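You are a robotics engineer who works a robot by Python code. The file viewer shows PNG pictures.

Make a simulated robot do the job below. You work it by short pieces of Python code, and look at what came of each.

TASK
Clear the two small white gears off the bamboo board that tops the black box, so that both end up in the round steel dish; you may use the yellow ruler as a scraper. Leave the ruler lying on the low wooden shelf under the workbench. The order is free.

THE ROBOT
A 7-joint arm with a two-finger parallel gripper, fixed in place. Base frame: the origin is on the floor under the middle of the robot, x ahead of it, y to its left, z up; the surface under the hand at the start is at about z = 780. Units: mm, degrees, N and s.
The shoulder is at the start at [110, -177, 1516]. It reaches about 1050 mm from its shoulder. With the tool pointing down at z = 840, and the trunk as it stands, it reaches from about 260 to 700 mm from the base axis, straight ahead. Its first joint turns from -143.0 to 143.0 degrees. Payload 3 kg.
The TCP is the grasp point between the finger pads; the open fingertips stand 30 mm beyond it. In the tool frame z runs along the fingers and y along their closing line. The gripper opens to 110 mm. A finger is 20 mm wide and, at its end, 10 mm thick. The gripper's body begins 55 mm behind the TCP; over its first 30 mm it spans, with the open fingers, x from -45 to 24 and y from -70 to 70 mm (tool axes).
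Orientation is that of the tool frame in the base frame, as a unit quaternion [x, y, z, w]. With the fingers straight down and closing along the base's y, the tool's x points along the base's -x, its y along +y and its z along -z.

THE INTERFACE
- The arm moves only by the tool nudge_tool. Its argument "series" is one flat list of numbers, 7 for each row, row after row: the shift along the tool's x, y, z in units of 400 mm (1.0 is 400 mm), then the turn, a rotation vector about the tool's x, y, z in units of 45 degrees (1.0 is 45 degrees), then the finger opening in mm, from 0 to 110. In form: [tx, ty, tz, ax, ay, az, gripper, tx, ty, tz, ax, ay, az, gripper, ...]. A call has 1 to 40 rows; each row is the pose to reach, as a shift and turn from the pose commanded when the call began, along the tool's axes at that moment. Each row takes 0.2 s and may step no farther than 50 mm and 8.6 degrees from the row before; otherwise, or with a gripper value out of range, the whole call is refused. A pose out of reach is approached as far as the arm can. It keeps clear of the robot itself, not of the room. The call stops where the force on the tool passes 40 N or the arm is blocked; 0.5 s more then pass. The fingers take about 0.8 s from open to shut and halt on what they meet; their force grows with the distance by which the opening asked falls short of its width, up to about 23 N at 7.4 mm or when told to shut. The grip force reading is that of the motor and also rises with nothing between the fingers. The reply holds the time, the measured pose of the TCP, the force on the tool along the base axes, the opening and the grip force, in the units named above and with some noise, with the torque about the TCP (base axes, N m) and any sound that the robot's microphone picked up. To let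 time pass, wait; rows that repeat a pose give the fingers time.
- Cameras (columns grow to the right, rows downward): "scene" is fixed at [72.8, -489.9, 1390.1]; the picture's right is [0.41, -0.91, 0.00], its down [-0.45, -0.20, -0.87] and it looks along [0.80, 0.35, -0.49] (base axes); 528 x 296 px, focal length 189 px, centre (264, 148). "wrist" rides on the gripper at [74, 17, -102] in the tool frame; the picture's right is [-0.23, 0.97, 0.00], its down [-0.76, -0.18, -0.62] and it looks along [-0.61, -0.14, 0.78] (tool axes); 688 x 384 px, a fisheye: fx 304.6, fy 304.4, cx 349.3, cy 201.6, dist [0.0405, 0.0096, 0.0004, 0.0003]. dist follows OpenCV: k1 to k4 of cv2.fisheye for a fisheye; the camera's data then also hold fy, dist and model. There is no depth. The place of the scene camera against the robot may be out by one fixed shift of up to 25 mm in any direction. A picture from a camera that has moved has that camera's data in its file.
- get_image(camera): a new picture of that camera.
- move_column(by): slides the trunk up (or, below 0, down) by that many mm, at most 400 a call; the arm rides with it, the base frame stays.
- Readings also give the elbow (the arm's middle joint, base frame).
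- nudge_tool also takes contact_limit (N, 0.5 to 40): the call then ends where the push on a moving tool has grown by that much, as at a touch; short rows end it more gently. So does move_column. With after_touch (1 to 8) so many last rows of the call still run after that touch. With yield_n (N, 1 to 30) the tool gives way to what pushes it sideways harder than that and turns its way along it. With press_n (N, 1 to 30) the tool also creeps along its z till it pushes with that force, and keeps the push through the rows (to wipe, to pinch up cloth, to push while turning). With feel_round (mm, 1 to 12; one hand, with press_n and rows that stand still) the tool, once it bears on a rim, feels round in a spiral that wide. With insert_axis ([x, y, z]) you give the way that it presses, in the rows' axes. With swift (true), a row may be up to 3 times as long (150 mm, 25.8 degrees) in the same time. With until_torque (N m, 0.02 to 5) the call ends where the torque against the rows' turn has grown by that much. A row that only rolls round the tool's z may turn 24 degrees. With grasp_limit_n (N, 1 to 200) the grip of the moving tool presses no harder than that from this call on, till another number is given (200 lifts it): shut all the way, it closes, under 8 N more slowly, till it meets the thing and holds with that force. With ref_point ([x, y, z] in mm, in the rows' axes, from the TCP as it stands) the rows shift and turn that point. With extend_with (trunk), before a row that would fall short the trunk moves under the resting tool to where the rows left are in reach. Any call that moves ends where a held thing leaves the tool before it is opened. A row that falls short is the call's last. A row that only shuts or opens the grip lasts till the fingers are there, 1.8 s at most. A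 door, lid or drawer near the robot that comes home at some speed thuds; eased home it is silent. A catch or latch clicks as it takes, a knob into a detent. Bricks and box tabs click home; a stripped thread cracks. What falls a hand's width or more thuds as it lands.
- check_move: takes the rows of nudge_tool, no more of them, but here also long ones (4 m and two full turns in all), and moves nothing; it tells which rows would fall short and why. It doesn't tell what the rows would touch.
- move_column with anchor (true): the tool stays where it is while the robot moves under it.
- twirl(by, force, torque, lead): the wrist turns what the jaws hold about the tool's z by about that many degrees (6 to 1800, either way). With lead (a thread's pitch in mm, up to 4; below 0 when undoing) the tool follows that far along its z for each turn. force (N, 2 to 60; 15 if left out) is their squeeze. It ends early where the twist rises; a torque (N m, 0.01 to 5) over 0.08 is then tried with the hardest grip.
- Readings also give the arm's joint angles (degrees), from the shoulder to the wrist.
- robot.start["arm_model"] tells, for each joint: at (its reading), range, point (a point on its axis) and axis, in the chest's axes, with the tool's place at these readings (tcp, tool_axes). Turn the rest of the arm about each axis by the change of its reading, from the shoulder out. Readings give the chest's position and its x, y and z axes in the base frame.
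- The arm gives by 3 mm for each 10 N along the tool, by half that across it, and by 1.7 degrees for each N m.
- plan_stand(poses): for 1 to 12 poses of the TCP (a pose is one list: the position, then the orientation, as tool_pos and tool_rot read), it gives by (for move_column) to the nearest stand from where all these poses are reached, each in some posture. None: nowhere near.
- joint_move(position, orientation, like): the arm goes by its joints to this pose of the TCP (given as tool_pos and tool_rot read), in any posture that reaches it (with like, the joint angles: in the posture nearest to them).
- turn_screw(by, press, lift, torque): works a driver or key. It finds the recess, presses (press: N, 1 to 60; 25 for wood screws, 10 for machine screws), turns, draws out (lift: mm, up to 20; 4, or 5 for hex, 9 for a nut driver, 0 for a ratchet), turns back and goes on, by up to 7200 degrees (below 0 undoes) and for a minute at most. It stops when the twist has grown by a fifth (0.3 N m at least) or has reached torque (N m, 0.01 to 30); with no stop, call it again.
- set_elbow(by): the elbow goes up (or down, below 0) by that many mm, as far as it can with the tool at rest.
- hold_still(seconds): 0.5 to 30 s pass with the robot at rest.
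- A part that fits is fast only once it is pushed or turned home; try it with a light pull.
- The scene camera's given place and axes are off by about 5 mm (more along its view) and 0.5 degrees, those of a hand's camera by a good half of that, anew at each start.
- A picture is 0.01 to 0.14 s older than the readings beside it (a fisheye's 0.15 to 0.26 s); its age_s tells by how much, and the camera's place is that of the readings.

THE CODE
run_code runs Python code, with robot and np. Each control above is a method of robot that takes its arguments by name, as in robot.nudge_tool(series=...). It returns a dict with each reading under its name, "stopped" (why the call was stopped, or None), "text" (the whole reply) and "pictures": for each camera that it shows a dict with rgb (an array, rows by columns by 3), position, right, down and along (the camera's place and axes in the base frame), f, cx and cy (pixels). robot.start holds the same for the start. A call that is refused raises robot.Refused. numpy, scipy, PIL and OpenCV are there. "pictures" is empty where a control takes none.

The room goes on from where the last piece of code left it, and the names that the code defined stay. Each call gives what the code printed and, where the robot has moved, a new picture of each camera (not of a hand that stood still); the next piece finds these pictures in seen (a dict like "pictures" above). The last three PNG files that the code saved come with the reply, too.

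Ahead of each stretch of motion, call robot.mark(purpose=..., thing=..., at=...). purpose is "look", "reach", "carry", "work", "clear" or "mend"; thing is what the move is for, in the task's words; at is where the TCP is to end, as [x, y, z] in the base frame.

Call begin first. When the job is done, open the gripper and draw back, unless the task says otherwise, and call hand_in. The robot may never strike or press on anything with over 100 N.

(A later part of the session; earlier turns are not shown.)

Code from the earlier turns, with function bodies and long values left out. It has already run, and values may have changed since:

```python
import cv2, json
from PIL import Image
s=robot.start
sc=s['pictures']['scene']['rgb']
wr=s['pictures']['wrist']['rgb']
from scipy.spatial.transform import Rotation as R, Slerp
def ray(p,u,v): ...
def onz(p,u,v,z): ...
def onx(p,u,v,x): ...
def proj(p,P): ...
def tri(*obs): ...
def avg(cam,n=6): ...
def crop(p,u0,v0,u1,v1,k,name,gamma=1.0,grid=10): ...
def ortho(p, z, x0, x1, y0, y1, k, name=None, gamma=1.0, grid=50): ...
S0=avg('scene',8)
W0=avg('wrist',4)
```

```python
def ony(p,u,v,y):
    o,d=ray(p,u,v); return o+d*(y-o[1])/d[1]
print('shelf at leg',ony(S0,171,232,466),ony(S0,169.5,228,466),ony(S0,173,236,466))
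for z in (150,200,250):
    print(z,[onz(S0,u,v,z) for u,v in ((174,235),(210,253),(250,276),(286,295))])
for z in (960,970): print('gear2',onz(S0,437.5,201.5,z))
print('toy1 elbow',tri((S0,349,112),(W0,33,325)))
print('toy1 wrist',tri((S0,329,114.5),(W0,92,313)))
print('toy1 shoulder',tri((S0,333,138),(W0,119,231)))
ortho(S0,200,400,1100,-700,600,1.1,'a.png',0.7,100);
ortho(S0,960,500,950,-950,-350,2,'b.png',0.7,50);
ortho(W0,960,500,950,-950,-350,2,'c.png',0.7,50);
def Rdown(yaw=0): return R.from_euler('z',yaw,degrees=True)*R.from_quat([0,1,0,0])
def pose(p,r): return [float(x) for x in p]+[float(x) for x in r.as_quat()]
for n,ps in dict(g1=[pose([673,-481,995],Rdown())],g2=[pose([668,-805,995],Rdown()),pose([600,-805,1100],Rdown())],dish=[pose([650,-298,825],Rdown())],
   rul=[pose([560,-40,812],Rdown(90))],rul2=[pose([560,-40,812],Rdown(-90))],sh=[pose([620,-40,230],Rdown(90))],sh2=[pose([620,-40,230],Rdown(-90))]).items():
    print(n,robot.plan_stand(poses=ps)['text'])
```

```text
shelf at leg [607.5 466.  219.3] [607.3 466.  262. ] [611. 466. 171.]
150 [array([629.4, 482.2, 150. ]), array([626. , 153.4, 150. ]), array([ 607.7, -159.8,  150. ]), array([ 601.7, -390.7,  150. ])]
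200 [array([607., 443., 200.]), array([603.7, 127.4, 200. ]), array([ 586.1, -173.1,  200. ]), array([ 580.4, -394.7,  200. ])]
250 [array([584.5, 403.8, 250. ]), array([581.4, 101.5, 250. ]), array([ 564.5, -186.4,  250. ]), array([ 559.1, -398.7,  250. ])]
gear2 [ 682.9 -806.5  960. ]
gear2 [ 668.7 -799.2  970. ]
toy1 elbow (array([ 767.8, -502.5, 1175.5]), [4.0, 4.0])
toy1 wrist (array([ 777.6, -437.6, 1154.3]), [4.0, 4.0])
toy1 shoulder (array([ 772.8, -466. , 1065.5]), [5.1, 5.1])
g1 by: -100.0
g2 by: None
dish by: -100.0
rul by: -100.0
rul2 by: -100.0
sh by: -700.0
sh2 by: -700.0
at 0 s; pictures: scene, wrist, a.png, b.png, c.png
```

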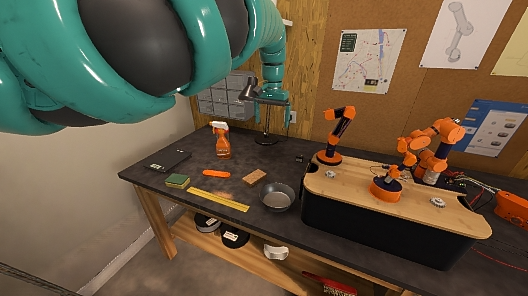

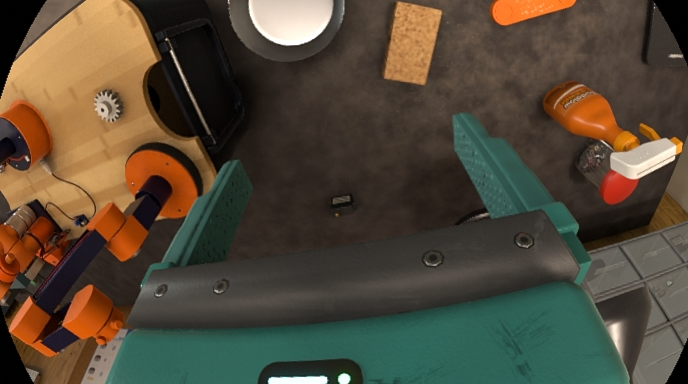

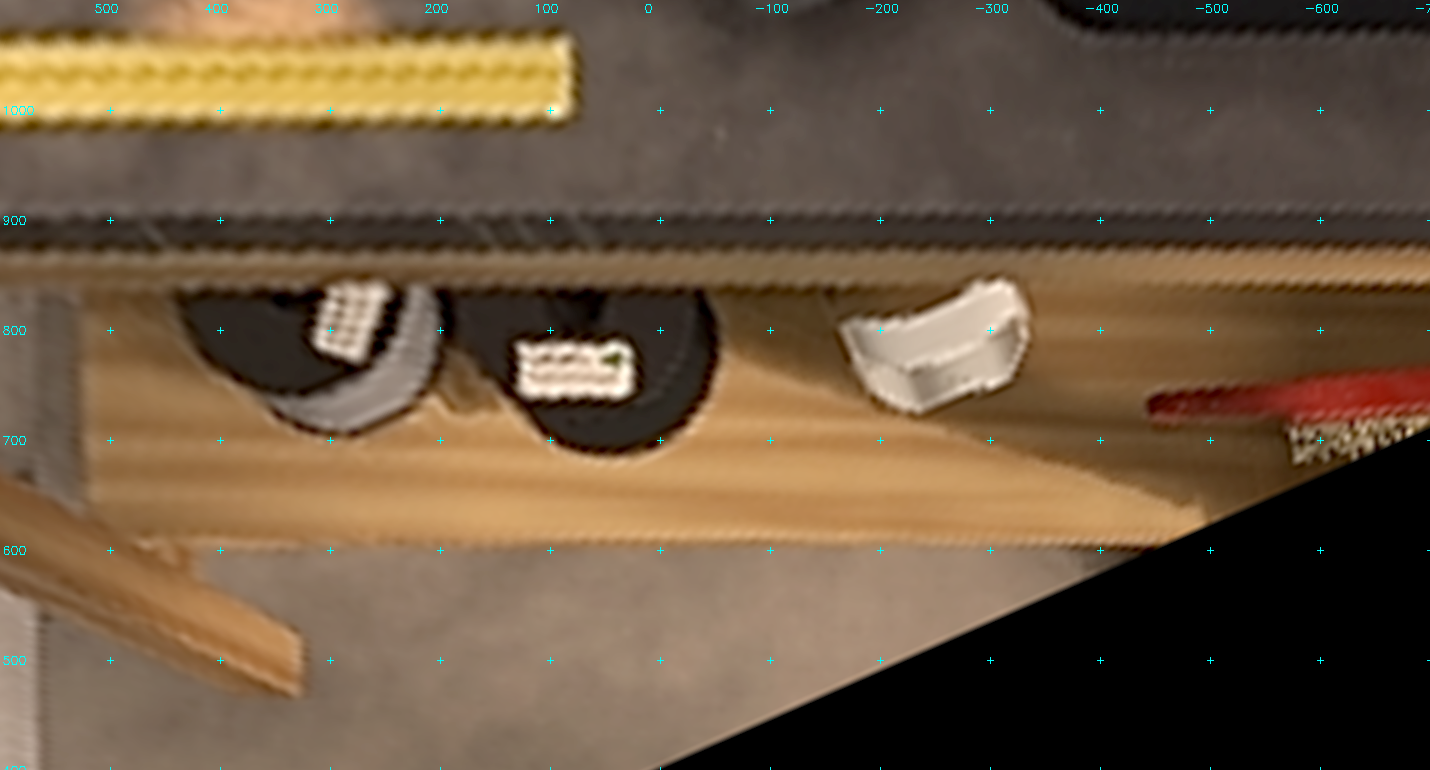

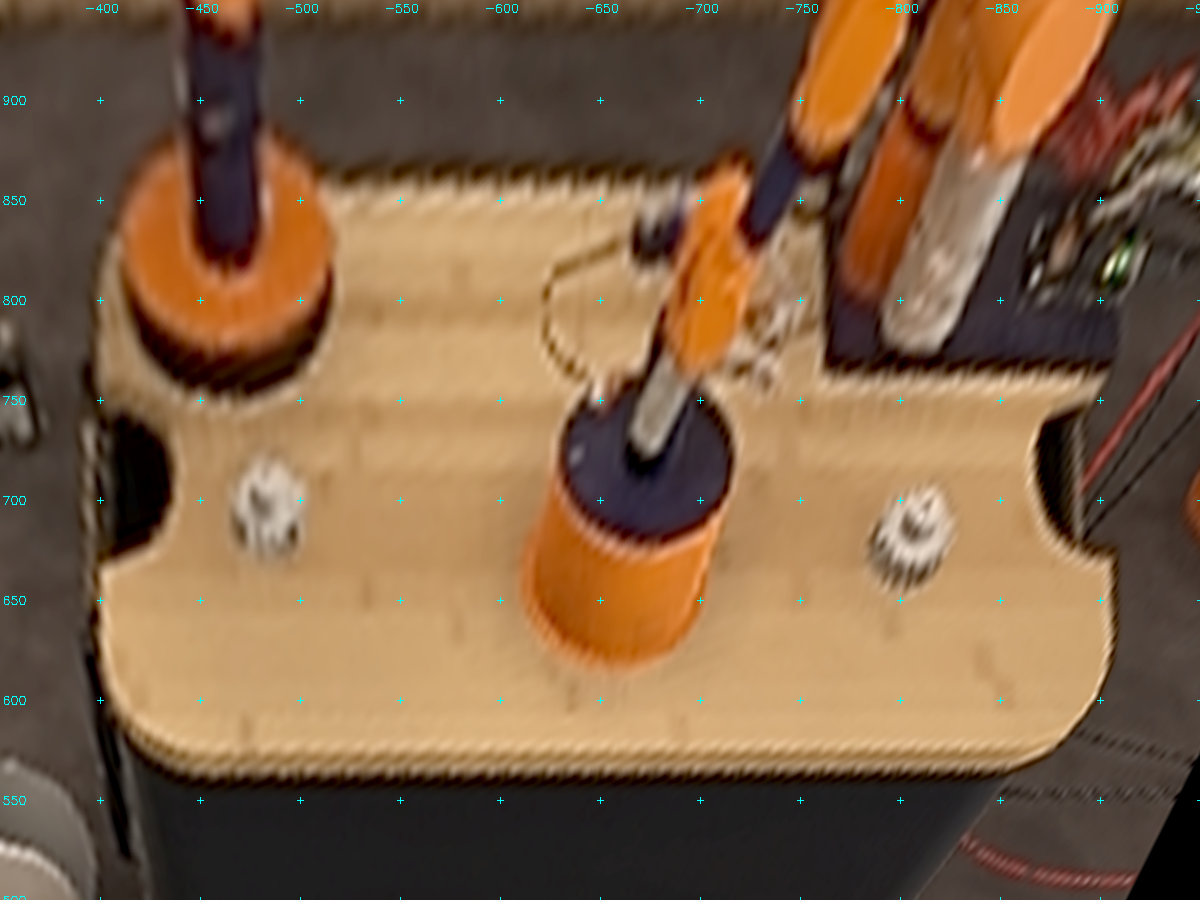

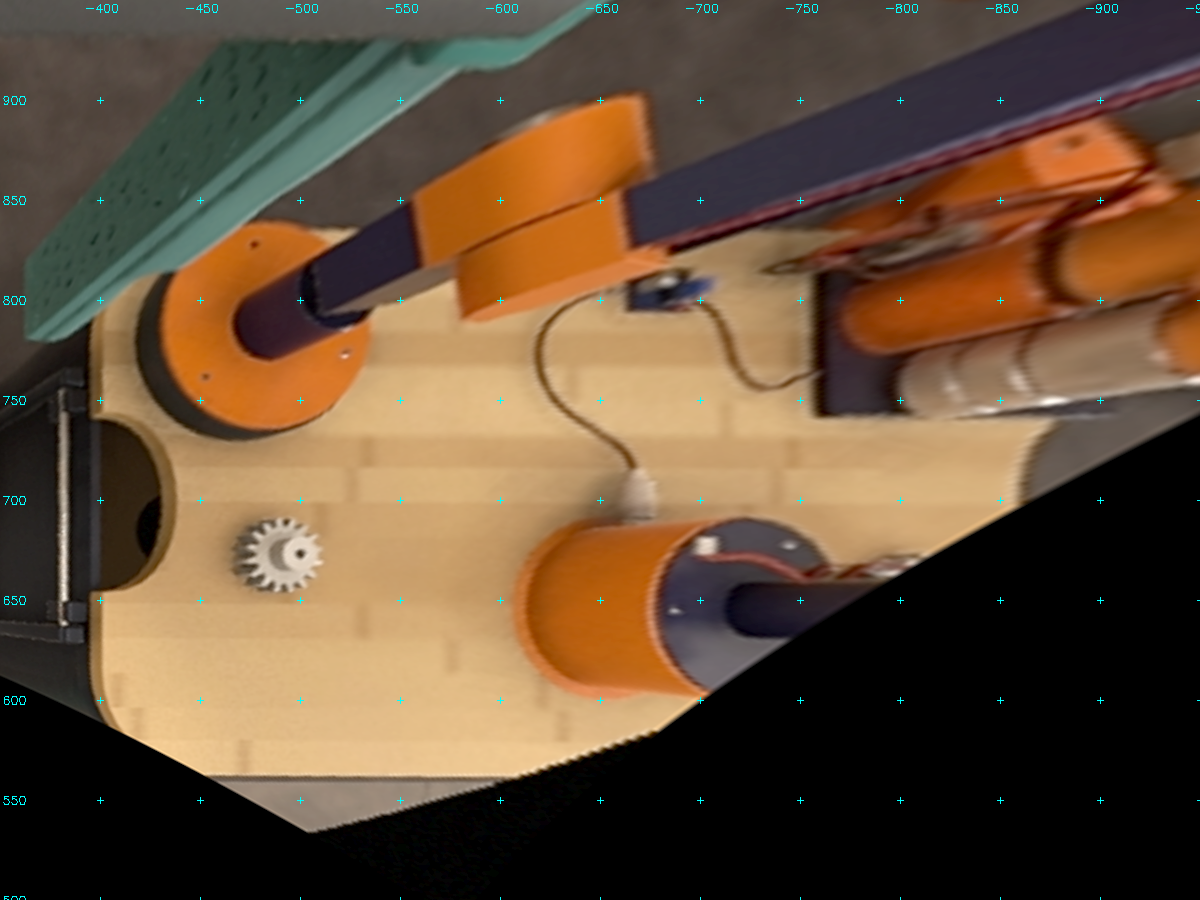

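```python
from scipy.optimize import least_squares
AM=s['arm_model']; Q0=np.array(AM['at']); RG=np.array(AM['range']); PT=np.array(AM['point']); AX=np.array(AM['axis'])
CH0=np.array(s['chest position']); CA=np.array(s['chest axes']).T
def fk(q,chest=CH0):
    Rm=np.eye(3); t=np.zeros(3); pts=[]
    for i in range(7):
        pts.append(Rm@PT[i]+t)
        Ri=R.from_rotvec(AX[i]*np.radians(q[i]-Q0[i])).as_matrix()
        ti=PT[i]-Ri@PT[i]
        t=Rm@ti+t; Rm=Rm@Ri
    p=Rm@np.array(AM['tcp'])+t; Rt=Rm@np.array(AM['tool_axes']).T
    return CA@p+chest, R.from_matrix(CA@Rt), np.array(pts)@CA.T+chest
def ik(p,r,q0,chest=CH0,w=0.05,margin=1):
    sc_=np.linalg.norm(AX,axis=1)
    def f(q):
        a,b,_=fk(q,chest); return np.r_[a-p,(b*r.inv()).as_rotvec()*300,w*(q-q0)*sc_]
    o=least_squares(f,np.clip(q0,RG[:,0]+margin+.01,RG[:,1]-margin-.01),bounds=(RG[:,0]+margin,RG[:,1]-margin))
    return o.x,np.linalg.norm(o.fun[:6])
print(fk(Q0)[0],fk(Q0)[2])
def Rlean(yaw,tilt): # fingers lean outward along heading yaw
    return R.from_euler('z',yaw,degrees=True)*R.from_euler('y',-tilt,degrees=True)*R.from_quat([0,1,0,0])
for yaw in (-48,-30,-15,0):
  for tilt in (10,20,30,40,50,60):
    r=Rlean(yaw,tilt); z=r.apply([0,0,1]); p=np.array([668,-802,968])-z*22
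    print(yaw,tilt,p,robot.plan_stand(poses=[pose(p,r)])['text'],[round(ik(p,r,np.array([0,10,-10,0,0,-20,0.]),CH0+[0,0,dz])[1]) for dz in (0,-100,-200,-300)])
```

```text
[ 724.2 -226.3 1129.9] [[ 109.8 -177.7 1515.8]
 [ 169.1 -259.9 1360. ]
 [ 264.  -329.4 1401.2]
 [ 516.4 -268.6 1419.4]
 [ 580.2 -255.5 1417.3]
 [ 724.  -226.1 1324.9]
 [ 724.1 -226.2 1264.9]]
-48 10 [ 665.4 -799.2  989.7] by: None [93, 76, 71, 79]
-48 20 [ 663.  -796.4  988.7] by: None [66, 47, 41, 48]
-48 30 [ 660.6 -793.8  987.1] by: None [42, 20, 12, 18]
-48 40 [ 658.5 -791.5  984.9] by: -300.0 [23, 0, 0, 0]
-48 50 [ 656.7 -789.5  982.1] by: -300.0 [9, 0, 0, 0]
-48 60 [ 655.3 -787.8  979. ] by: -200.0 [3, 0, 0, 0]
-30 10 [ 664.7 -800.1  989.7] by: None [94, 77, 73, 81]
-30 20 [ 661.5 -798.2  988.7] by: None [69, 50, 44, 52]
-30 30 [ 658.5 -796.5  987.1] by: None [48, 25, 17, 23]
-30 40 [ 655.8 -794.9  984.9] by: -300.0 [30, 4, 0, 0]
-30 50 [ 653.4 -793.6  982.1] by: -300.0 [20, 0, 0, 0]
-30 60 [ 651.5 -792.5  979. ] by: -300.0 [19, 0, 0, 0]
-15 10 [ 664.3 -801.   989.7] by: None [98, 81, 77, 85]
-15 20 [ 660.7 -800.1  988.7] by: None [77, 58, 52, 59]
-15 30 [ 657.4 -799.2  987.1] by: None [59, 38, 30, 35]
-15 40 [ 654.3 -798.3  984.9] by: None [47, 21, 10, 13]
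-15 50 [ 651.7 -797.6  982.1] by: -400.0 [41, 10, 0, 0]
-15 60 [ 649.6 -797.1  979. ] by: -400.0 [42, 6, 0, 0]
0 10 [ 664.2 -802.   989.7] by: None [103, 86, 82, 90]
0 20 [ 660.5 -802.   988.7] by: None [88, 69, 64, 71]
0 30 [ 657.  -802.   987.1] by: None [76, 55, 47, 53]
0 40 [ 653.9 -802.   984.9] by: None [69, 45, 34, 37]
0 50 [ 651.1 -802.   982.1] by: None [67, 39, 24, 24]
0 60 [ 648.9 -802.   979. ] by: None [71, 38, 19, 14]
at 0 s; pictures: scene, wrist
```

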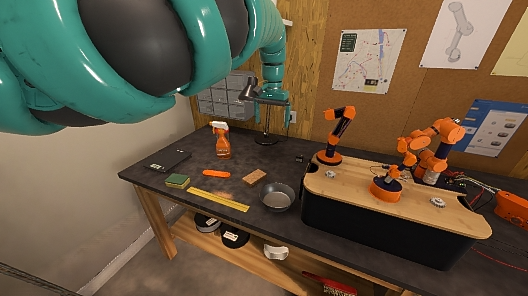

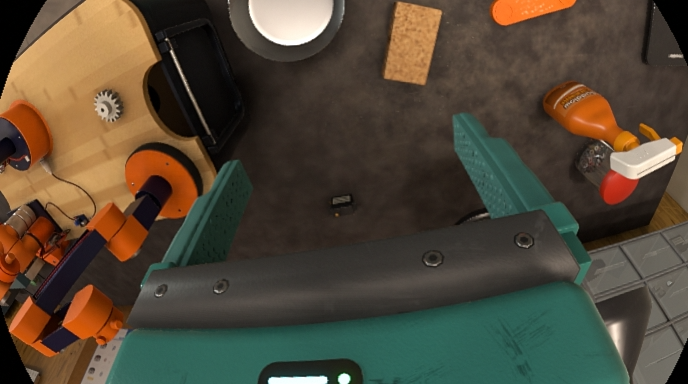

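```python
def Rl(yaw,tilt,roll=0): return Rlean(yaw,tilt)*R.from_euler('z',roll,degrees=True)
G2=np.array([664,-802,968.])
cands=dict(start=(np.array([727.7,-228.3,1127.8]),Rl(0,0)),g1=(np.array([668,-481,990.]),Rl(0,12)),g1h=(np.array([640,-470,1080.]),Rl(0,12)),dish=(np.array([650,-298,820.]),Rl(0,12)),
  g2=(G2-Rl(-15,55).apply([0,0,22]),Rl(-15,55)),g2b=(G2-Rl(-10,60).apply([0,0,24]),Rl(-10,60)),g2h=(np.array([520,-740,1060.]),Rl(-15,55)),rul=(np.array([560,-40,812.]),Rdown(90)),rul2=(np.array([560,-40,812.]),Rdown(-90)))
for dz in (-200,-250,-300,-350):
    print('dz',dz); q=Q0.copy()
    for n,(p,r) in cands.items():
        q,e=ik(p,r,q,CH0+[0,0,dz]); print('  ',n,q,round(e,1),fk(q,CH0+[0,0,dz])[2][3])
print(robot.plan_stand(poses=[pose(*cands[k]) for k in ('g1','g1h','dish','g2','g2h','rul')])['text'])
for yaw in (-20,-15,-12,-10,-8,-5):
    print(yaw,[(t,robot.plan_stand(poses=[pose(G2-Rl(yaw,t).apply([0,0,24]),Rl(yaw,t))])['text']) for t in (40,45,50,55,60,65,70)])
```

```text
dz -200
   start [ 57.8  36.  -32.    6.5  22.1 -38.   16.9] 83.4 [ 512.9 -312.5 1216.1]
   g1 [ 84.6  36.  -35.    2.5  20.7 -31.8 -10.2] 17.6 [ 417.5 -454.5 1208.3]
   g1h [ 88.3  36.  -35.    7.8  25.2 -38.   -4.8] 32.3 [ 398.9 -473.9 1208.3]
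   dish [ 47.1  36.  -25.6 -16.   28.6  -9.4 -20.1] 0.7 [ 539.8 -289.8 1231.1]
   g2 [ 77.2  31.   -9.2  -1.4  47.1 -17.3 -61.5] 0.1 [ 328.7 -607.3 1163.1]
   g2b [ 78.5  29.4  -8.5   0.4  53.3 -19.1 -68.7] 0.0 [ 312.9 -614.2 1130.9]
   g2h [121.7  36.  -35.    0.7  53.7 -18.8 -44.8] 20.4 [ 188.3 -584.1 1208.3]
   rul [ 22.9  36.  -32.3 -16.   27.5 -12.8 -72. ] 19.2 [ 515.5  -54.9 1215.3]
   rul2 [  16.3   28.8  -35.   -16.   -42.3   -8.3 -171. ] 133.4 [ 484.1    4.9 1130.2]
dz -250
   start [ 58.1  36.  -31.    7.6  24.8 -38.   17.6] 120.4 [ 512.8 -322.8 1168.5]
   g1 [ 86.1  36.  -35.    5.9  21.7 -35.9  -6.7] 12.3 [ 410.3 -462.3 1158.3]
   g1h [ 90.   36.  -35.    9.2  27.7 -38.   -3.3] 55.3 [ 389.8 -482.5 1158.3]
   dish [ 61.3  36.  -35.   -9.1  21.6 -17.5  -3.2] 48.7 [ 502.  -310.1 1158.3]
   g2 [ 84.1  31.7 -14.7   1.3  40.2 -19.4 -47.2] 0.1 [ 318.5 -605.5 1124.2]
   g2b [ 84.2  30.1 -13.    2.7  47.  -20.6 -55.9] 0.0 [ 305.4 -614.1 1094.7]
   g2h [112.6  23.7 -35.   17.   11.8 -34.6 -28.7] 0.2 [ 256.3 -555.5 1026.2]
   rul [ 15.   36.  -25.2 -16.   21.8 -14.7 -73.1] 59.1 [ 535.7  -47.1 1182. ]
   rul2 [  13.2   30.6  -35.   -16.   -37.    -8.8 -171. ] 169.2 [ 475.4   24.7 1099.4]
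dz -300
   start [ 58.5  36.  -30.    8.9  28.3 -38.   18.8] 156.0 [ 511.8 -334.8 1121. ]
   g1 [ 87.3  36.  -35.    8.3  23.1 -38.   -4. ] 14.2 [ 404.  -468.9 1108.3]
   g1h [ 91.9  36.  -35.   10.7  30.4 -38.   -1.3] 86.6 [ 380.1 -491.2 1108.3]
   dish [ 64.5  36.  -35.   -4.4  20.2 -24.7   0.3] 76.7 [ 493.9 -331.8 1108.3]
   g2 [ 85.1  32.6 -15.5   3.3  37.8 -21.8 -39.5] 0.1 [ 316.9 -604.1 1088.9]
   g2b [ 84.6  31.1 -13.5   4.3  45.  -22.5 -48.2] 0.0 [ 305.4 -613.8 1063.7]
   g2h [118.7  30.5 -35.   13.1  27.9 -30.7 -18.7] 0.3 [ 206.7 -584.1 1048.2]
   rul [ 32.   36.  -35.   -7.4  21.6 -25.7 -61. ] 103.1 [ 516.5 -101.  1108.3]
   rul2 [-29.9  36.   14.4 -16.  -13.8 -16.  102.4] 85.9 [ 532.5  -37.7 1151.1]
dz -350
   start [ 58.7  36.  -28.6  10.1  32.6 -38.   20.5] 190.2 [ 511.  -347.8 1074.2]
   g1 [ 86.6  36.  -33.5   9.2  25.5 -38.   -3.7] 50.0 [ 403.2 -477.5 1062.2]
   g1h [ 92.5  36.  -34.2  12.   33.8 -38.    0.5] 119.2 [ 373.5 -500.8 1060.5]
   dish [ 67.4  36.  -35.    0.8  20.6 -31.9   4.4] 89.3 [ 485.4 -351.5 1058.3]
   g2 [ 82.   33.  -13.2   5.6  36.6 -24.9 -34. ] 0.1 [ 322.6 -603.9 1048.6]
   g2b [ 81.2  32.  -10.9   5.9  44.5 -24.9 -42.5] 0.0 [ 311.9 -613.4 1030.2]
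   g2h [118.8  36.  -31.8  10.7  42.9 -28.6 -14.7] 0.1 [ 186.4 -596.2 1066.4]
   rul [ 36.1  36.  -35.   -1.1  22.3 -34.6 -55.8] 122.4 [ 521.  -130.6 1058.3]
   rul2 [ 36.1  36.  -35.   -1.1  22.3 -34.6 124.2] 122.5 [ 521.  -130.7 1058.3]
by: None
-20 [(40, 'by: -300.0'), (45, 'by: -300.0'), (50, 'by: -400.0'), (55, 'by: -400.0'), (60, 'by: -300.0'), (65, 'by: -300.0'), (70, 'by: -300.0')]
-15 [(40, 'by: None'), (45, 'by: -300.0'), (50, 'by: -400.0'), (55, 'by: -400.0'), (60, 'by: -400.0'), (65, 'by: -400.0'), (70, 'by: -400.0')]
-12 [(40, 'by: None'), (45, 'by: -300.0'), (50, 'by: -300.0'), (55, 'by: -400.0'), (60, 'by: -400.0'), (65, 'by: -400.0'), (70, 'by: -400.0')]
-10 [(40, 'by: None'), (45, 'by: None'), (50, 'by: -300.0'), (55, 'by: -400.0'), (60, 'by: -400.0'), (65, 'by: -400.0'), (70, 'by: -400.0')]
-8 [(40, 'by: None'), (45, 'by: None'), (50, 'by: -300.0'), (55, 'by: -400.0'), (60, 'by: -400.0'), (65, 'by: -400.0'), (70, 'by: -400.0')]
-5 [(40, 'by: None'), (45, 'by: None'), (50, 'by: None'), (55, 'by: -300.0'), (60, 'by: -400.0'), (65, 'by: -400.0'), (70, 'by: -400.0')]
at 0 s; pictures: scene, wrist
```

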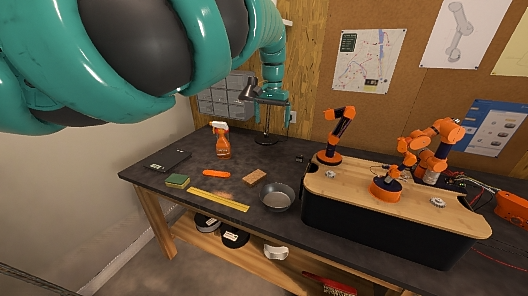

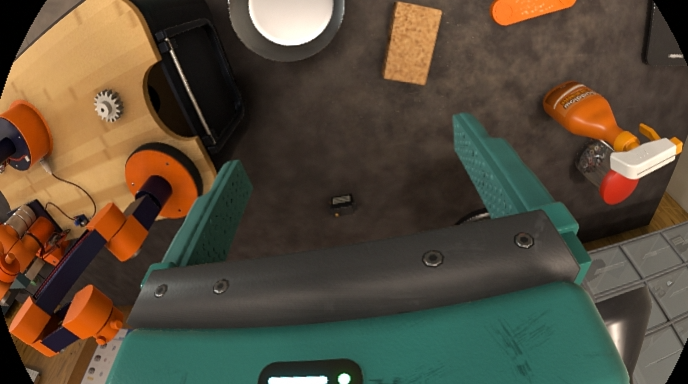

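```python
from scipy.interpolate import CubicSpline, PchipInterpolator
ST=dict(p=np.array(s['tool_pos']),r=R.from_quat(s['tool_rot']),g=110.,last=s)
def mkpath(wps,v=250.,w=38.,start=None,ease=True,nmin=2):
    # wps: list of (pos,rot,grip); smooth path from the commanded pose; v mm/s and w deg/s are peak speeds
    p0,r0,g0=start or (ST['p'],ST['r'],ST['g'])
    P=np.array([p0]+[np.array(x[0],float) for x in wps]); Rs=[r0]+[x[1] for x in wps]; G=np.array([g0]+[x[2] for x in wps],float)
    d=[max(np.linalg.norm(P[i+1]-P[i])/v,np.degrees((Rs[i].inv()*Rs[i+1]).magnitude())/w,1e-3) for i in range(len(P)-1)]
    T=np.r_[0,np.cumsum(d)]
    fp=PchipInterpolator(T,P); fr=Slerp(T,R.concatenate(Rs))
    ta=min(0.4,T[-1]) if ease else 0
    n=max(nmin,int(np.ceil((T[-1]+ta)/0.2)))
    while True:
        t=np.arange(1,n+1)/n*(T[-1]+ta)
        if ease: u=np.where(t<ta,t**2/(2*ta),np.where(t>T[-1],T[-1]-(T[-1]+ta-t)**2/(2*ta),t-ta/2))
        else: u=t
        u=np.clip(u,0,T[-1]); out=[(fp(x),fr(x),float(np.interp(x,T,G))) for x in u]
        a=[(p0,r0,g0)]+out
        if max(np.linalg.norm(a[i+1][0]-a[i][0]) for i in range(n))<49 and max(np.degrees((a[i][1].inv()*a[i+1][1]).magnitude()) for i in range(n))<8.3: return out
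        n+=1
def rows(path):
    o=[]
    for p,r,g in path:
        o+=list(ST['r'].inv().apply(np.array(p)-ST['p'])/400)+list(np.degrees((ST['r'].inv()*r).as_rotvec())/45)+[g]
    return [float(x) for x in o]
def show(r):
    print('stopped:',r['stopped']); print(r['text'])
def run(path,**kw):
    r=robot.nudge_tool(series=rows(path),**kw); ST['last']=r
    mp=np.array(r['tool_pos']); mr=R.from_quat(r['tool_rot'])
    e=np.linalg.norm(mp-path[-1][0]); ea=np.degrees((mr.inv()*path[-1][1]).magnitude())
    if r['stopped'] is None and e<2.5 and ea<0.8: ST.update(p=np.array(path[-1][0],float),r=path[-1][1])
    else: ST.update(p=mp,r=mr); print('RESYNC to measured')
    ST['g']=path[-1][2]
    show(r); print('rows',len(path),'err',mp-path[-1][0],round(ea,2)); return r
def chk(path): print(robot.check_move(series=rows(path))['text'])
def sim(path,dz=0,q=None,every=1,chest=None,quiet=False):
    q=np.array(ST['last']['joint angles']) if q is None else q
    ch=(np.array(ST['last']['chest position']) if chest is None else chest)+[0,0,dz]; E=0
    for i,(p,r,g) in enumerate(path):
        q,e=ik(p,r,q,ch,margin=0.2); E=max(E,e)
        if not quiet and (i%every==0 or i==len(path)-1): print(i,np.array(p),q,round(e,1),'elbow',fk(q,ch)[2][3])
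    return q,E
pa=mkpath([([665,-330,1112],Rl(0,5),90),([645,-481,1075],Rl(0,12),64)],v=220)
pb=mkpath([([667,-481,992],Rl(0,12),64)],start=pa[-1])
pc=mkpath([([660,-470,1030],Rl(0,12),64),([650,-310,1020],Rl(0,5),64),([650,-298,820],Rl(0,0),64)],start=pb[-1])
print(len(pa),len(pb),len(pc))
chk(pa+pb+pc)
for dz in (0,-60,-120,-180): print(dz,sim(pa+pb+pc,dz,every=3,quiet=dz!=-60))
```

```text
9 4 14
would fall short: row 2, 3, 4, 5, 6, 7, 8, 9, 10, 11, 12, 13, 14, 15, 16, 17, 18, 19, 20, 21, 22, 23 (row 2: joint 2, 3 at its end (1 is at the shoulder); short by 22.0 mm and 1.0 degrees; another posture of the arm reaches the last pose; with extend_with the robot looks for a place from which the rows are in reach)
0 (array([ 42.7,  22.1, -18.5,  -4.6, -17.5, -17.8,   2.5]), np.float64(33.16812095786731))
0 [ 721.3 -235.7 1127. ] [ 60.5  36.8 -35.8   2.1  20.1 -34.7  14.9] 2.9 elbow [ 501.5 -296.2 1354.4]
3 [ 665.5 -328.1 1112.4] [ 70.4  36.8 -35.8   0.9  21.6 -33.1   3.6] 46.4 elbow [ 475.2 -362.  1354.4]
6 [ 646.4 -443.  1085.6] [ 81.6  36.8 -35.8  -1.4  22.9 -28.1 -11.1] 35.2 elbow [ 432.6 -429.3 1354.4]
9 [ 647.8 -481.  1064.6] [ 84.2  36.8 -35.8  -2.8  23.4 -25.2 -16. ] 17.0 elbow [ 421.  -443.5 1354.4]
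12 [ 667. -481.  992.] [ 77.3  33.4 -32.6  -5.   13.1 -21.  -16.2] 0.0 elbow [ 447.5 -438.6 1324.1]
15 [ 658.3 -459.8 1029.9] [ 80.   36.8 -35.8  -5.2  23.1 -22.  -15.4] 3.8 elbow [ 439.6 -420.  1354.4]
18 [ 650.6 -330.6 1023.7] [ 66.3  36.8 -35.8  -6.9  22.2 -22.2  -3.7] 34.0 elbow [ 487.5 -335.2 1354.4]
21 [ 650.  -303.1  983.4] [ 61.1  36.8 -35.8  -9.4  22.6 -19.4  -2.1] 7.3 elbow [ 500.2 -300.3 1354.4]
24 [ 650.  -298.2  858.2] [ 52.2  27.8 -27.7  -8.4  -6.9 -17.4   7.2] 0.0 elbow [ 530.7 -312.7 1253. ]
26 [ 650. -298.  820.] [ 48.9  25.5 -24.3  -7.3 -12.8 -17.5   6.9] 0.0 elbow [ 534.  -312.  1215.4]
-60 (array([ 48.9,  25.5, -24.3,  -7.3, -12.8, -17.5,   6.9]), np.float64(47.48846440313708))
-120 (array([ 54.3,  29. , -29.6,  -8.5,  -3. , -18.2,   6.6]), np.float64(57.55458525902032))
-180 (array([ 58. ,  33.4, -33.5,  -9.1,  11.1, -19.4,   2.8]), np.float64(62.803955776521434))
at 0 s; pictures: scene, wrist
```

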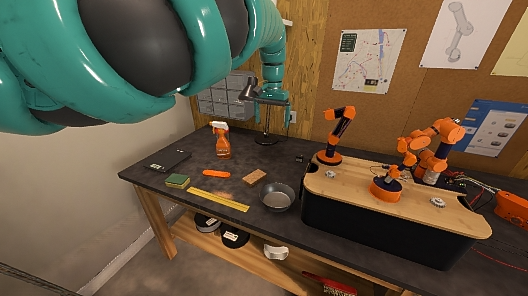

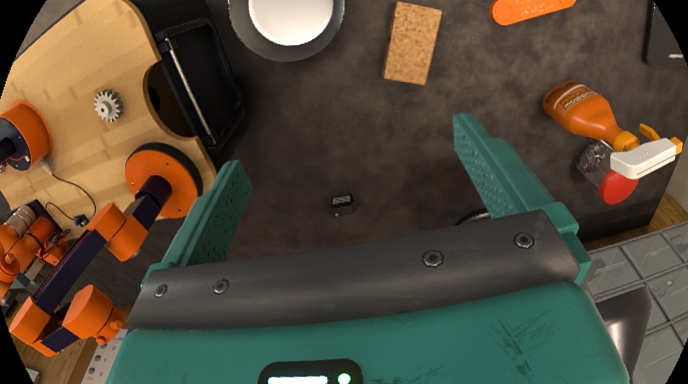

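```python
import time
SC=np.linalg.norm(AX,axis=1); UN=AX/SC[:,None]
KS=[np.array([[0,-a[2],a[1]],[a[2],0,-a[0]],[-a[1],a[0],0]]) for a in UN]; K2=[k@k for k in KS]; I3=np.eye(3)
TCP0=np.array(AM['tcp']); TA0=np.array(AM['tool_axes']).T
def fkj(q,chest):
    Rm=CA.copy(); t=np.array(chest,float); pts=np.zeros((7,3)); ax=np.zeros((7,3))
    for i in range(7):
        pts[i]=Rm@PT[i]+t; ax[i]=Rm@UN[i]
        a=SC[i]*np.radians(q[i]-Q0[i]); Ri=I3+np.sin(a)*KS[i]+(1-np.cos(a))*K2[i]
        t=Rm@(PT[i]-Ri@PT[i])+t; Rm=Rm@Ri
    p=Rm@TCP0+t
    J=np.vstack([np.cross(ax,p-pts).T,ax.T*300])
    return p,Rm@TA0,pts,J
def logR(M):
    return cv2.Rodrigues(M)[0].ravel()
def ik(p,r,q0,chest=CH0,margin=0.2,it=60):
    Rt=r.as_matrix(); lo=RG[:,0]+margin; hi=RG[:,1]-margin; q=np.clip(np.array(q0,float),lo,hi)
    for k in range(it):
        a,b,_,J=fkj(q,chest); e=np.r_[p-a,logR(Rt@b.T)*300]; n=np.linalg.norm(e)
        if n<0.05: break
        if n>60: e*=60/n
        free=np.ones(7,bool)
        for _ in range(4):
            Jf=J*free; dq=Jf.T@np.linalg.solve(Jf@Jf.T+(25+min(n,60)*8)*np.eye(6),e); dq=np.degrees(dq)/SC
            bad=free&(((q>=hi-1e-6)&(dq>0))|((q<=lo+1e-6)&(dq<0)))
            if not bad.any(): break
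            free&=~bad
        q=np.clip(q+dq,lo,hi)
    a,b,_,J=fkj(q,chest)
    return q,np.linalg.norm(np.r_[p-a,logR(Rt@b.T)*300])
seeds=[np.array(x,float) for x in ([54,34,-30,-2,18,-29,11],[0,34,0,-10,0,-15,0],[50,20,-34,15,0,-35,0],[0,10,0,15,0,-30,0])]
t0=time.time()
for tilt in (0,15,30,45,60):
    print('tilt',tilt,'   r=300..900 step 25; z is TCP height at the present trunk')
    for z in range(1400,690,-50):
        line=''
        for rr in range(300,901,25):
            c='.'
            for j,sd in enumerate(seeds):
                if ik(np.array([110+rr,-177.7,z]),Rl(0,tilt),sd,it=25)[1]<1: c=str(j);break
            line+=c+(' ' if rr%100==75 else '')
        print('%5d'%z,line)
print(time.time()-t0)
```

```text
tilt 0    r=300..900 step 25; z is TCP height at the present trunk
 1400 .... .... .... .... .... .... .
 1350 .... .... .... .... .... .... .
 1300 .... .... .... .... .... .... .
 1250 .... .... .... 1100 0... .... .
 1200 .... .... ...1 1000 0... .... .
 1150 .... .... ...1 1000 0... .... .
 1100 .... .... ..11 0000 0... .... .
 1050 .... .... .110 0000 0... .... .
 1000 .... .111 0000 0000 .... .... .
  950 2222 1100 0000 0000 .... .... .
  900 2221 1000 0000 000. .... .... .
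  850 2221 1000 0000 00.. .... .... .
  800 2120 0000 0000 .... .... .... .
  750 1000 0000 000. .... .... .... .
  700 0000 0000 0... .... .... .... .
tilt 15    r=300..900 step 25; z is TCP height at the present trunk
 1400 .... .... .... .... .... .... .
 1350 .... .... .... .... 10.. .... .
 1300 .... .... .... 1100 000. .... .
 1250 .... .... .... .110 000. .... .
 1200 .... .... .... .110 000. .... .
 1150 .... .... .... .110 000. .... .
 1100 .... .... .... 1100 000. .... .
 1050 .... .333 2221 1000 000. .... .
 1000 ..22 2221 1000 0000 00.. .... .
  950 .222 2221 0000 0000 00.. .... .
  900 2222 2221 2000 0000 0... .... .
  850 2121 0001 0000 0000 .... .... .
  800 1000 0000 0000 00.. .... .... .
  750 0000 0000 0000 .... .... .... .
  700 0000 0000 00.. .... .... .... .
tilt 30    r=300..900 step 25; z is TCP height at the present trunk
 1400 .... .... .... .... 1000 .... .
 1350 .... .... .... .110 0000 .... .
 1300 .... .... .... ..11 1000 0... .
 1250 .... .... .... ..31 1000 0... .
 1200 .... .... .... .331 1000 0... .
 1150 .... .... ..33 2221 1000 0... .
 1100 .... ..33 2222 2221 0000 0... .
 1050 .... .322 2221 1100 0000 .... .
 1000 .... 2222 2100 1000 0000 .... .
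  950 .321 2021 1000 1000 000. .... .
  900 2110 0000 0001 0000 00.. .... .
  850 1000 0000 0000 0000 0... .... .
  800 0000 0000 0000 000. .... .... .
  750 0000 0000 0000 00.. .... .... .
  700 0000 0000 000. .... .... .... .
tilt 45    r=300..900 step 25; z is TCP height at the present trunk
 1400 .... .... .... ..11 0000 00.. .
 1350 .... .... .... ...3 0100 00.. .
 1300 .... .... .... ..33 2110 00.. .
 1250 .... .... ...3 3322 2110 000. .
 1200 .... .... 3332 2222 2110 000. .
 1150 .... .... 2222 2221 1100 000. .
 1100 .... ...3 2222 2211 0000 00.. .
 1050 .... ...2 2211 0000 1000 00.. .
 1000 2... 3222 2110 0001 0000 0... .
  950 2221 2001 1000 0000 0000 .... .
  900 2211 0000 0000 0000 000. .... .
  850 1000 0000 0000 0000 00.. .... .
  800 0000 0000 0000 0000 .... .... .
  750 0000 0000 0000 00.. .... .... .
  700 0000 0000 000. .... .... .... .
tilt 60    r=300..900 step 25; z is TCP height at the present trunk
 1400 .... .... .... .110 0000 000. .
 1350 .... .... ...3 1100 2211 0000 .
 1300 .... .... .333 2222 2211 0000 .
 1250 .... .... .322 2222 2211 0000 .
 1200 .... .... .322 2222 2111 0000 .
 1150 .... .... ..22 2222 1111 000. .
 1100 .... .... 2222 1110 0000 000. .
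 1050 22.. 3322 2221 1000 0000 00.. .
 1000 2222 1222 1110 0000 0000 00.. .
  950 2221 1000 0000 0000 0000 .... .
  900 2211 0000 0000 0000 000. .... .
  850 1000 0000 0000 0000 0... .... .
  800 0000 0000 0000 000. .... .... .
  750 0000 0000 0000 0... .... .... .
  700 0000 0000 0... .... .... .... .
20.93119192123413
at 0 s; pictures: none, as the robot has not moved
```

```python
print('toy front',ony(W0,92,285,-430),ony(W0,66,318,-450),ony(W0,29,296,-490),ony(W0,11,330,-510),ony(W0,110,203,-460))
pa=mkpath([([682,-330,1088],Rl(0,1),90),([660,-481,1060],Rl(0,8),64)],v=220)
pb=mkpath([([669,-481,992],Rl(0,8),64)],start=pa[-1])
pc=mkpath([([666,-465,1025],Rl(0,7),64),([652,-320,1015],Rl(0,2),64),([650,-298,820],Rl(0,0),64)],start=pb[-1])
print(len(pa),len(pb),len(pc))
chk(pa+pb+pc)
sim(pa+pb+pc,every=2)
```

```text
toy front [ 760.9 -430.  1136.1] [ 765.8 -450.  1162.9] [ 745.9 -490.  1157.7] [ 755.3 -510.  1185.2] [ 744.  -460.  1052.2]
9 3 13
would fall short: row 3, 4, 5, 6, 7, 8, 9 (row 3: joint 3, 6 at its end (1 is at the shoulder); short by 28.0 mm and 0.0 degrees; another posture of the arm reaches the last pose; with extend_with the robot looks for a place from which the rows are in reach)
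0 [ 723.2 -235.8 1124.1] [ 55.   36.4 -33.8  -2.5  17.8 -29.1  10.6] 0.0 elbow [ 515.8 -275.3 1415.9]
2 [ 694.1 -292.7 1099.7] [ 62.5  36.8 -35.8  -4.1  19.6 -26.8   4.6] 2.5 elbow [ 497.1 -309.8 1414.4]
4 [ 674.  -365.6 1079.2] [ 68.9  36.7 -35.7  -5.6  20.  -24.1  -4. ] 0.0 elbow [ 480.2 -353.2 1413.9]
6 [ 661.8 -443.5 1064.3] [ 74.9  35.  -34.1  -5.3  15.6 -22.8 -11.8] 0.0 elbow [ 459.3 -409.3 1399.2]
8 [ 660. -481. 1060.] [ 76.1  33.9 -32.1  -4.9  13.1 -22.7 -15.8] 0.0 elbow [ 451.8 -435.6 1390.8]
10 [ 667.  -481.  1007.1] [ 71.3  30.4 -28.5  -4.6   3.3 -21.5 -15.4] 0.0 elbow [ 466.6 -439.4 1348.9]
12 [ 668.5 -478.7  999.9] [ 70.4  30.  -28.   -4.5   2.1 -21.5 -15.2] 0.0 elbow [ 469.6 -437.9 1342.9]
14 [ 663.6 -446.1 1024.7] [ 72.   32.2 -31.7  -5.4   7.3 -21.8 -11.1] 0.0 elbow [ 469.4 -415.4 1369.8]
16 [ 655.1 -355.9 1020.2] [ 67.8  34.  -35.8  -7.4  12.7 -20.4  -2.1] 0.0 elbow [ 485.4 -350.6 1385.4]
18 [ 651.5 -315.  1008.1] [ 62.7  33.8 -35.4  -8.3  12.2 -19.8   1.9] 0.0 elbow [ 500.1 -319.6 1383.7]
20 [ 650.5 -303.8  951.1] [ 57.7  29.5 -31.7  -8.2  -1.7 -18.6   6.6] 0.0 elbow [ 516.6 -318.5 1337.3]
22 [ 650.  -298.5  860.5] [ 49.4  23.9 -24.   -6.2 -16.7 -17.9   7. ] 0.0 elbow [ 527.4 -313.4 1252.5]
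24 [ 650. -298.  820.] [ 45.   21.6 -19.9  -4.1 -19.3 -18.4   3.3] 0.0 elbow [ 523.7 -305.3 1209.4]
at 0 s; pictures: scene, wrist
```

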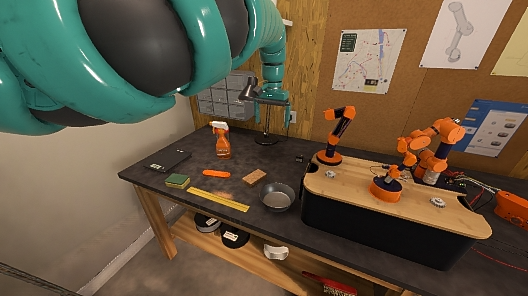

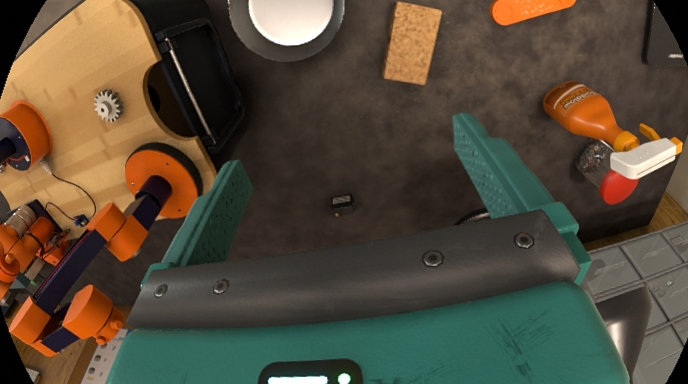

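```python
for w in ([([712,-270,1075],Rl(0,0),100),([680,-350,1052],Rl(0,1),85),([662,-481,1050],Rl(0,6),64)],
          [([700,-290,1065],Rl(0,0),100),([662,-481,1050],Rl(0,6),64)],
          [([685,-330,1055],Rl(0,0),90),([662,-481,1050],Rl(0,6),64)],
          [([720,-260,1065],Rl(0,0),100),([680,-350,1040],Rl(0,1),85),([662,-481,1040],Rl(0,6),64)]):
    pa=mkpath(w,v=220); print(len(pa)); chk(pa); print(sim(pa,quiet=True))
```

```text
9
would fall short: row 5, 6 (row 5: joint 2, 3 at its end (1 is at the shoulder); short by 42.0 mm and 1.0 degrees; another posture of the arm reaches the last pose; with extend_with the robot looks for a place from which the rows are in reach)
(array([ 76.4,  32.1, -32.2,  -3.3,   7.2, -24.6, -13.6]), np.float64(0.025918220457718855))
9
would fall short: row 4, 5, 6 (row 4: joint 2, 3 at its end (1 is at the shoulder); short by 12.0 mm and 1.0 degrees; another posture of the arm reaches the last pose; with extend_with the robot looks for a place from which the rows are in reach)
(array([ 76.2,  32.2, -32.1,  -3.4,   7.4, -24.5, -13.7]), np.float64(0.03465206480273375))
9
would fall short: row 5, 6 (row 5: joint 2, 3 at its end (1 is at the shoulder); short by 38.0 mm and 2.0 degrees; another posture of the arm reaches the last pose; with extend_with the robot looks for a place from which the rows are in reach)
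(array([ 76.5,  32.1, -32.2,  -3.3,   7.2, -24.6, -13.6]), np.float64(0.046444743923423695))
9
every row is in reach
(array([ 75.7,  31.6, -31.7,  -3.4,   5.7, -24.2, -13.6]), np.float64(0.027928000231594533))
at 0 s; pictures: scene, wrist
```

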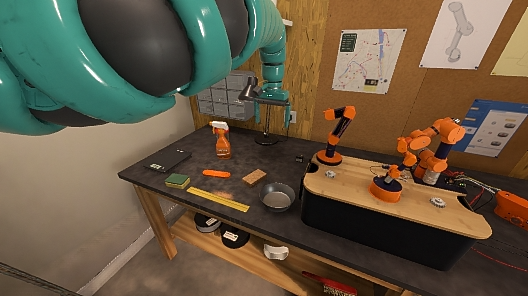

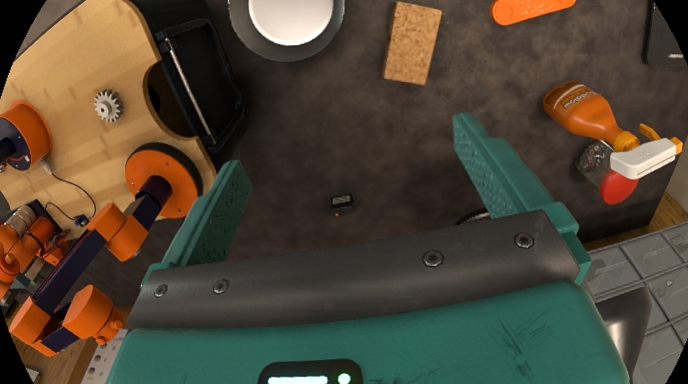

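```python
w=[([716,-262,1062],Rl(0,0),100),([680,-350,1034],Rl(0,0),85),([664,-481,1036],Rl(0,5),64)]
pa=mkpath(w,v=190); t=robot.check_move(series=rows(pa))['text']; print(t)
if t.startswith('every'):
    robot.mark(purpose='reach',thing='left small white gear',at=[670,-481,992])
    r=run(pa)
    W1=avg('wrist',4); S1=avg('scene',4)
    crop(W1,0,0,688,384,2.2,'a.png',0.85,40)
```

```text
every row is in reach
RESYNC to measured
stopped: None
time_s: 3.4
tool_pos: [660.5, -479.2, 1037.5]
tool_rot: [0.0, 0.999, 0.0, 0.042]
contact_force: [-0.1, -0.5, 0.2]
moment: [0.0, -0.02, -0.01]
opening: 65.1
gripper_force: 0.1
joint angles: [78.5, 32.8, -33.6, -3.7, 8.7, -24.5, -13.4]
elbow: [441.3, -430.7, 1356.9]
joints allow a turn about the tool's z of: [190.0, -160.0]
trunk travel left (down, up): [-823.0, 67.0]
chest position: [2.5, -4.0, 1430.6]
chest axes: [[1.0, 0.0, -0.0017], [0.0, 1.0, 0.0027], [0.0017, -0.0027, 1.0]]
rows 11 err [-3.5  1.8  1.5] 0.19
at 3 s; pictures: scene, wrist, a.png
```

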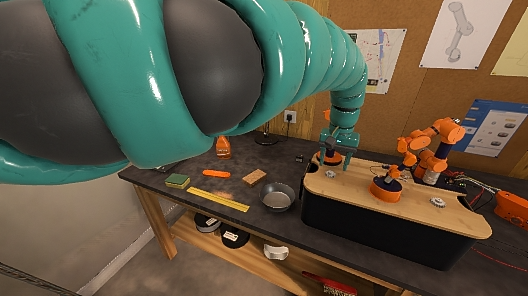

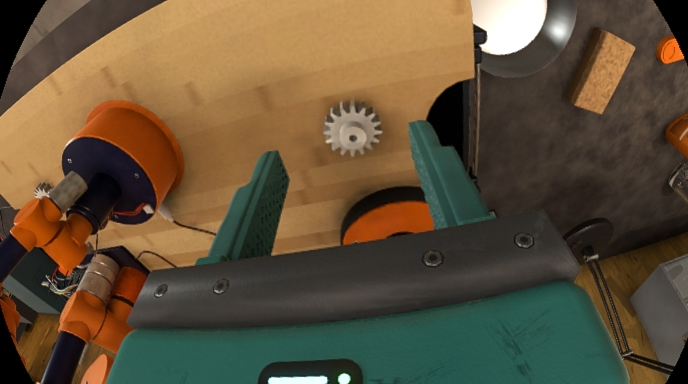

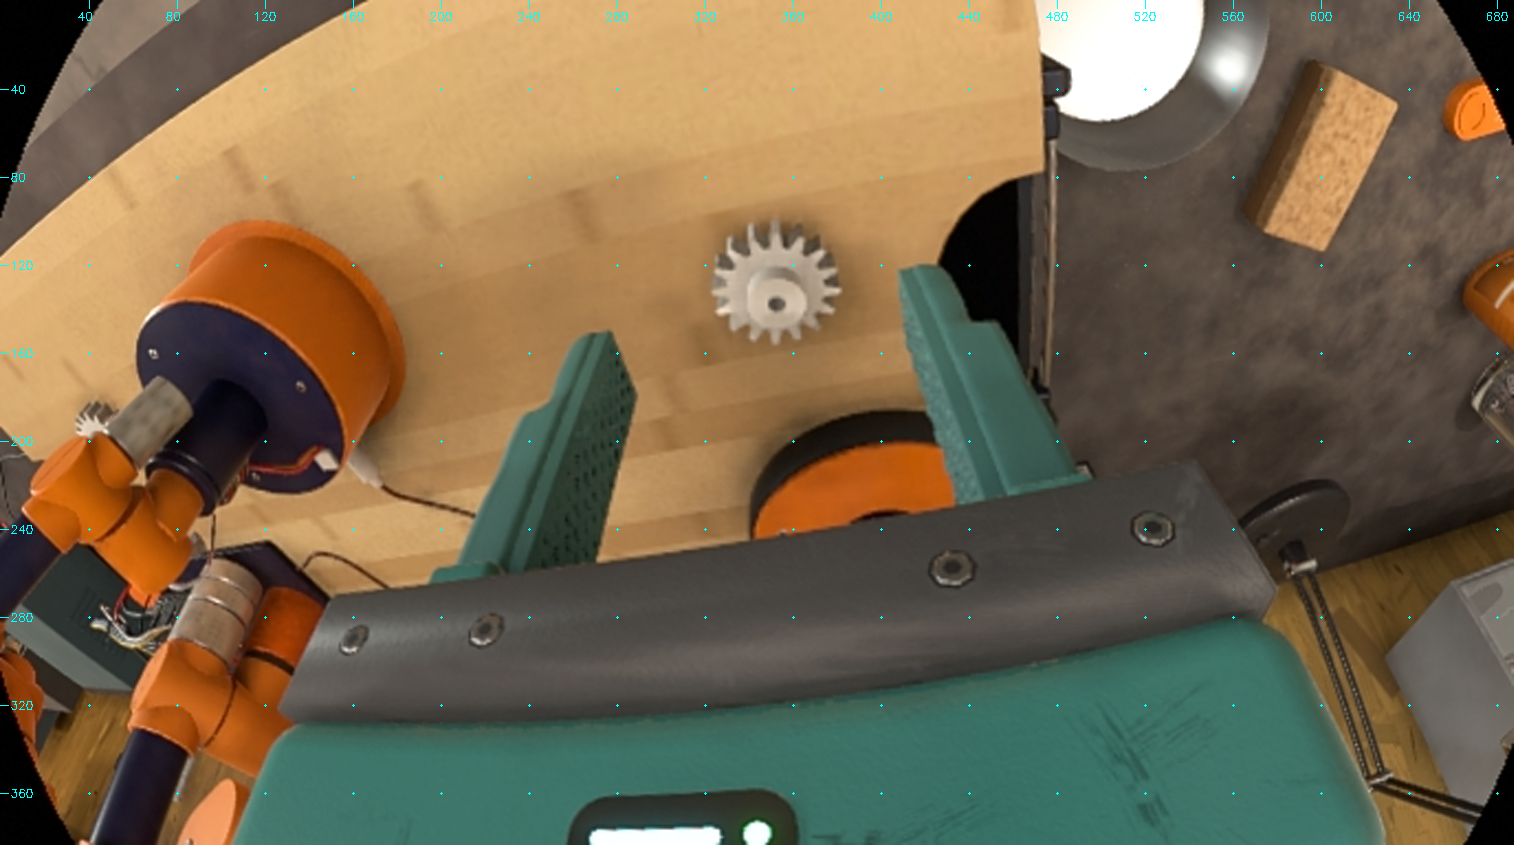

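```python
crop(W1,300,80,400,170,10,'a.png',1,10)
crop(W1,0,80,200,384,4,'b.png',0.8,20)
print('gear1 hub top',tri((W0,102,109.7),(W1,352.6,137.6)))
print('notch',tri((W0,157,58.5),(W1,473.5,77.5)))
print('cork',tri((W0,395.5,2),(W1,605,29.5)),tri((W0,441.5,10),(W1,635,47)),tri((W0,425,84),(W1,601.5,113.5)),tri((W0,384,78),(W1,573.5,105)))
def ncc(a,b,m=None):
    def hp(x):
        x=cv2.cvtColor(x,cv2.COLOR_RGB2GRAY).astype(np.float32); return cv2.GaussianBlur(x,(0,0),1.5)-cv2.GaussianBlur(x,(0,0),10)
    a=hp(a);b=hp(b); r=cv2.matchTemplate(a,b[20:-20,20:-20],cv2.TM_CCOEFF_NORMED); _,mx,_,l=cv2.minMaxLoc(r); return round(mx,2),(l[0]-20)/2,(l[1]-20)/2
for z in (950,955,960,965,970):
    print(z,ncc(ortho(W0,z,590,740,-600,-510,2,grid=0),ortho(W1,z,590,740,-600,-510,2,grid=0)))
a=ortho(W0,960,550,800,-750,-380,2); b=ortho(W1,960,550,800,-750,-380,2)
Image.fromarray(np.hstack([a,b])).save('c.png')
mp=np.array(r['tool_pos']);mr=R.from_quat(r['tool_rot'])
for y in (32.5,-32.5):
    print([proj(W1,mp+mr.apply([x,y,30])) for x in (10,-10)])
print({k:v for k,v in W1.items() if k!='rgb'})
```

```text
gear1 hub top (array([ 671.9, -480. ,  978.9]), [0.1, 0.1])
notch (array([ 653.3, -399.8,  961.6]), [1.7, 1.7])
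cork (array([ 676.9, -154.6,  800.8]), [0.7, 0.7]) (array([698.3, -96.2, 804.2]), [1.0, 1.0]) (array([ 799.8, -132.8,  803.1]), [0.5, 0.5]) (array([ 779.8, -190.1,  803.2]), [0.7, 0.7])
950 (0.24, 10.0, 6.0)
955 (0.24, 6.5, 4.0)
960 (0.25, 2.5, 1.5)
965 (0.26, -1.0, -1.0)
970 (0.24, -5.0, -3.5)
[array([413.9, 121.6]), array([418.4, 157. ])]
[array([284. , 148.5]), array([296.6, 180.4])]
{'position': array([ 579.5, -463.4, 1134.1]), 'right': array([0.2, 1. , 0. ]), 'down': array([ 0.7, -0.2,  0.7]), 'along': array([ 0.7, -0.1, -0.7]), 'f': 304.6, 'cx': 349.3, 'cy': 201.6, 'fy': 304.4, 'dist': array([0., 0., 0., 0.]), 'model': 'fisheye', 'age_s': 0.182}
at 3 s; pictures: a.png, b.png, c.png
```

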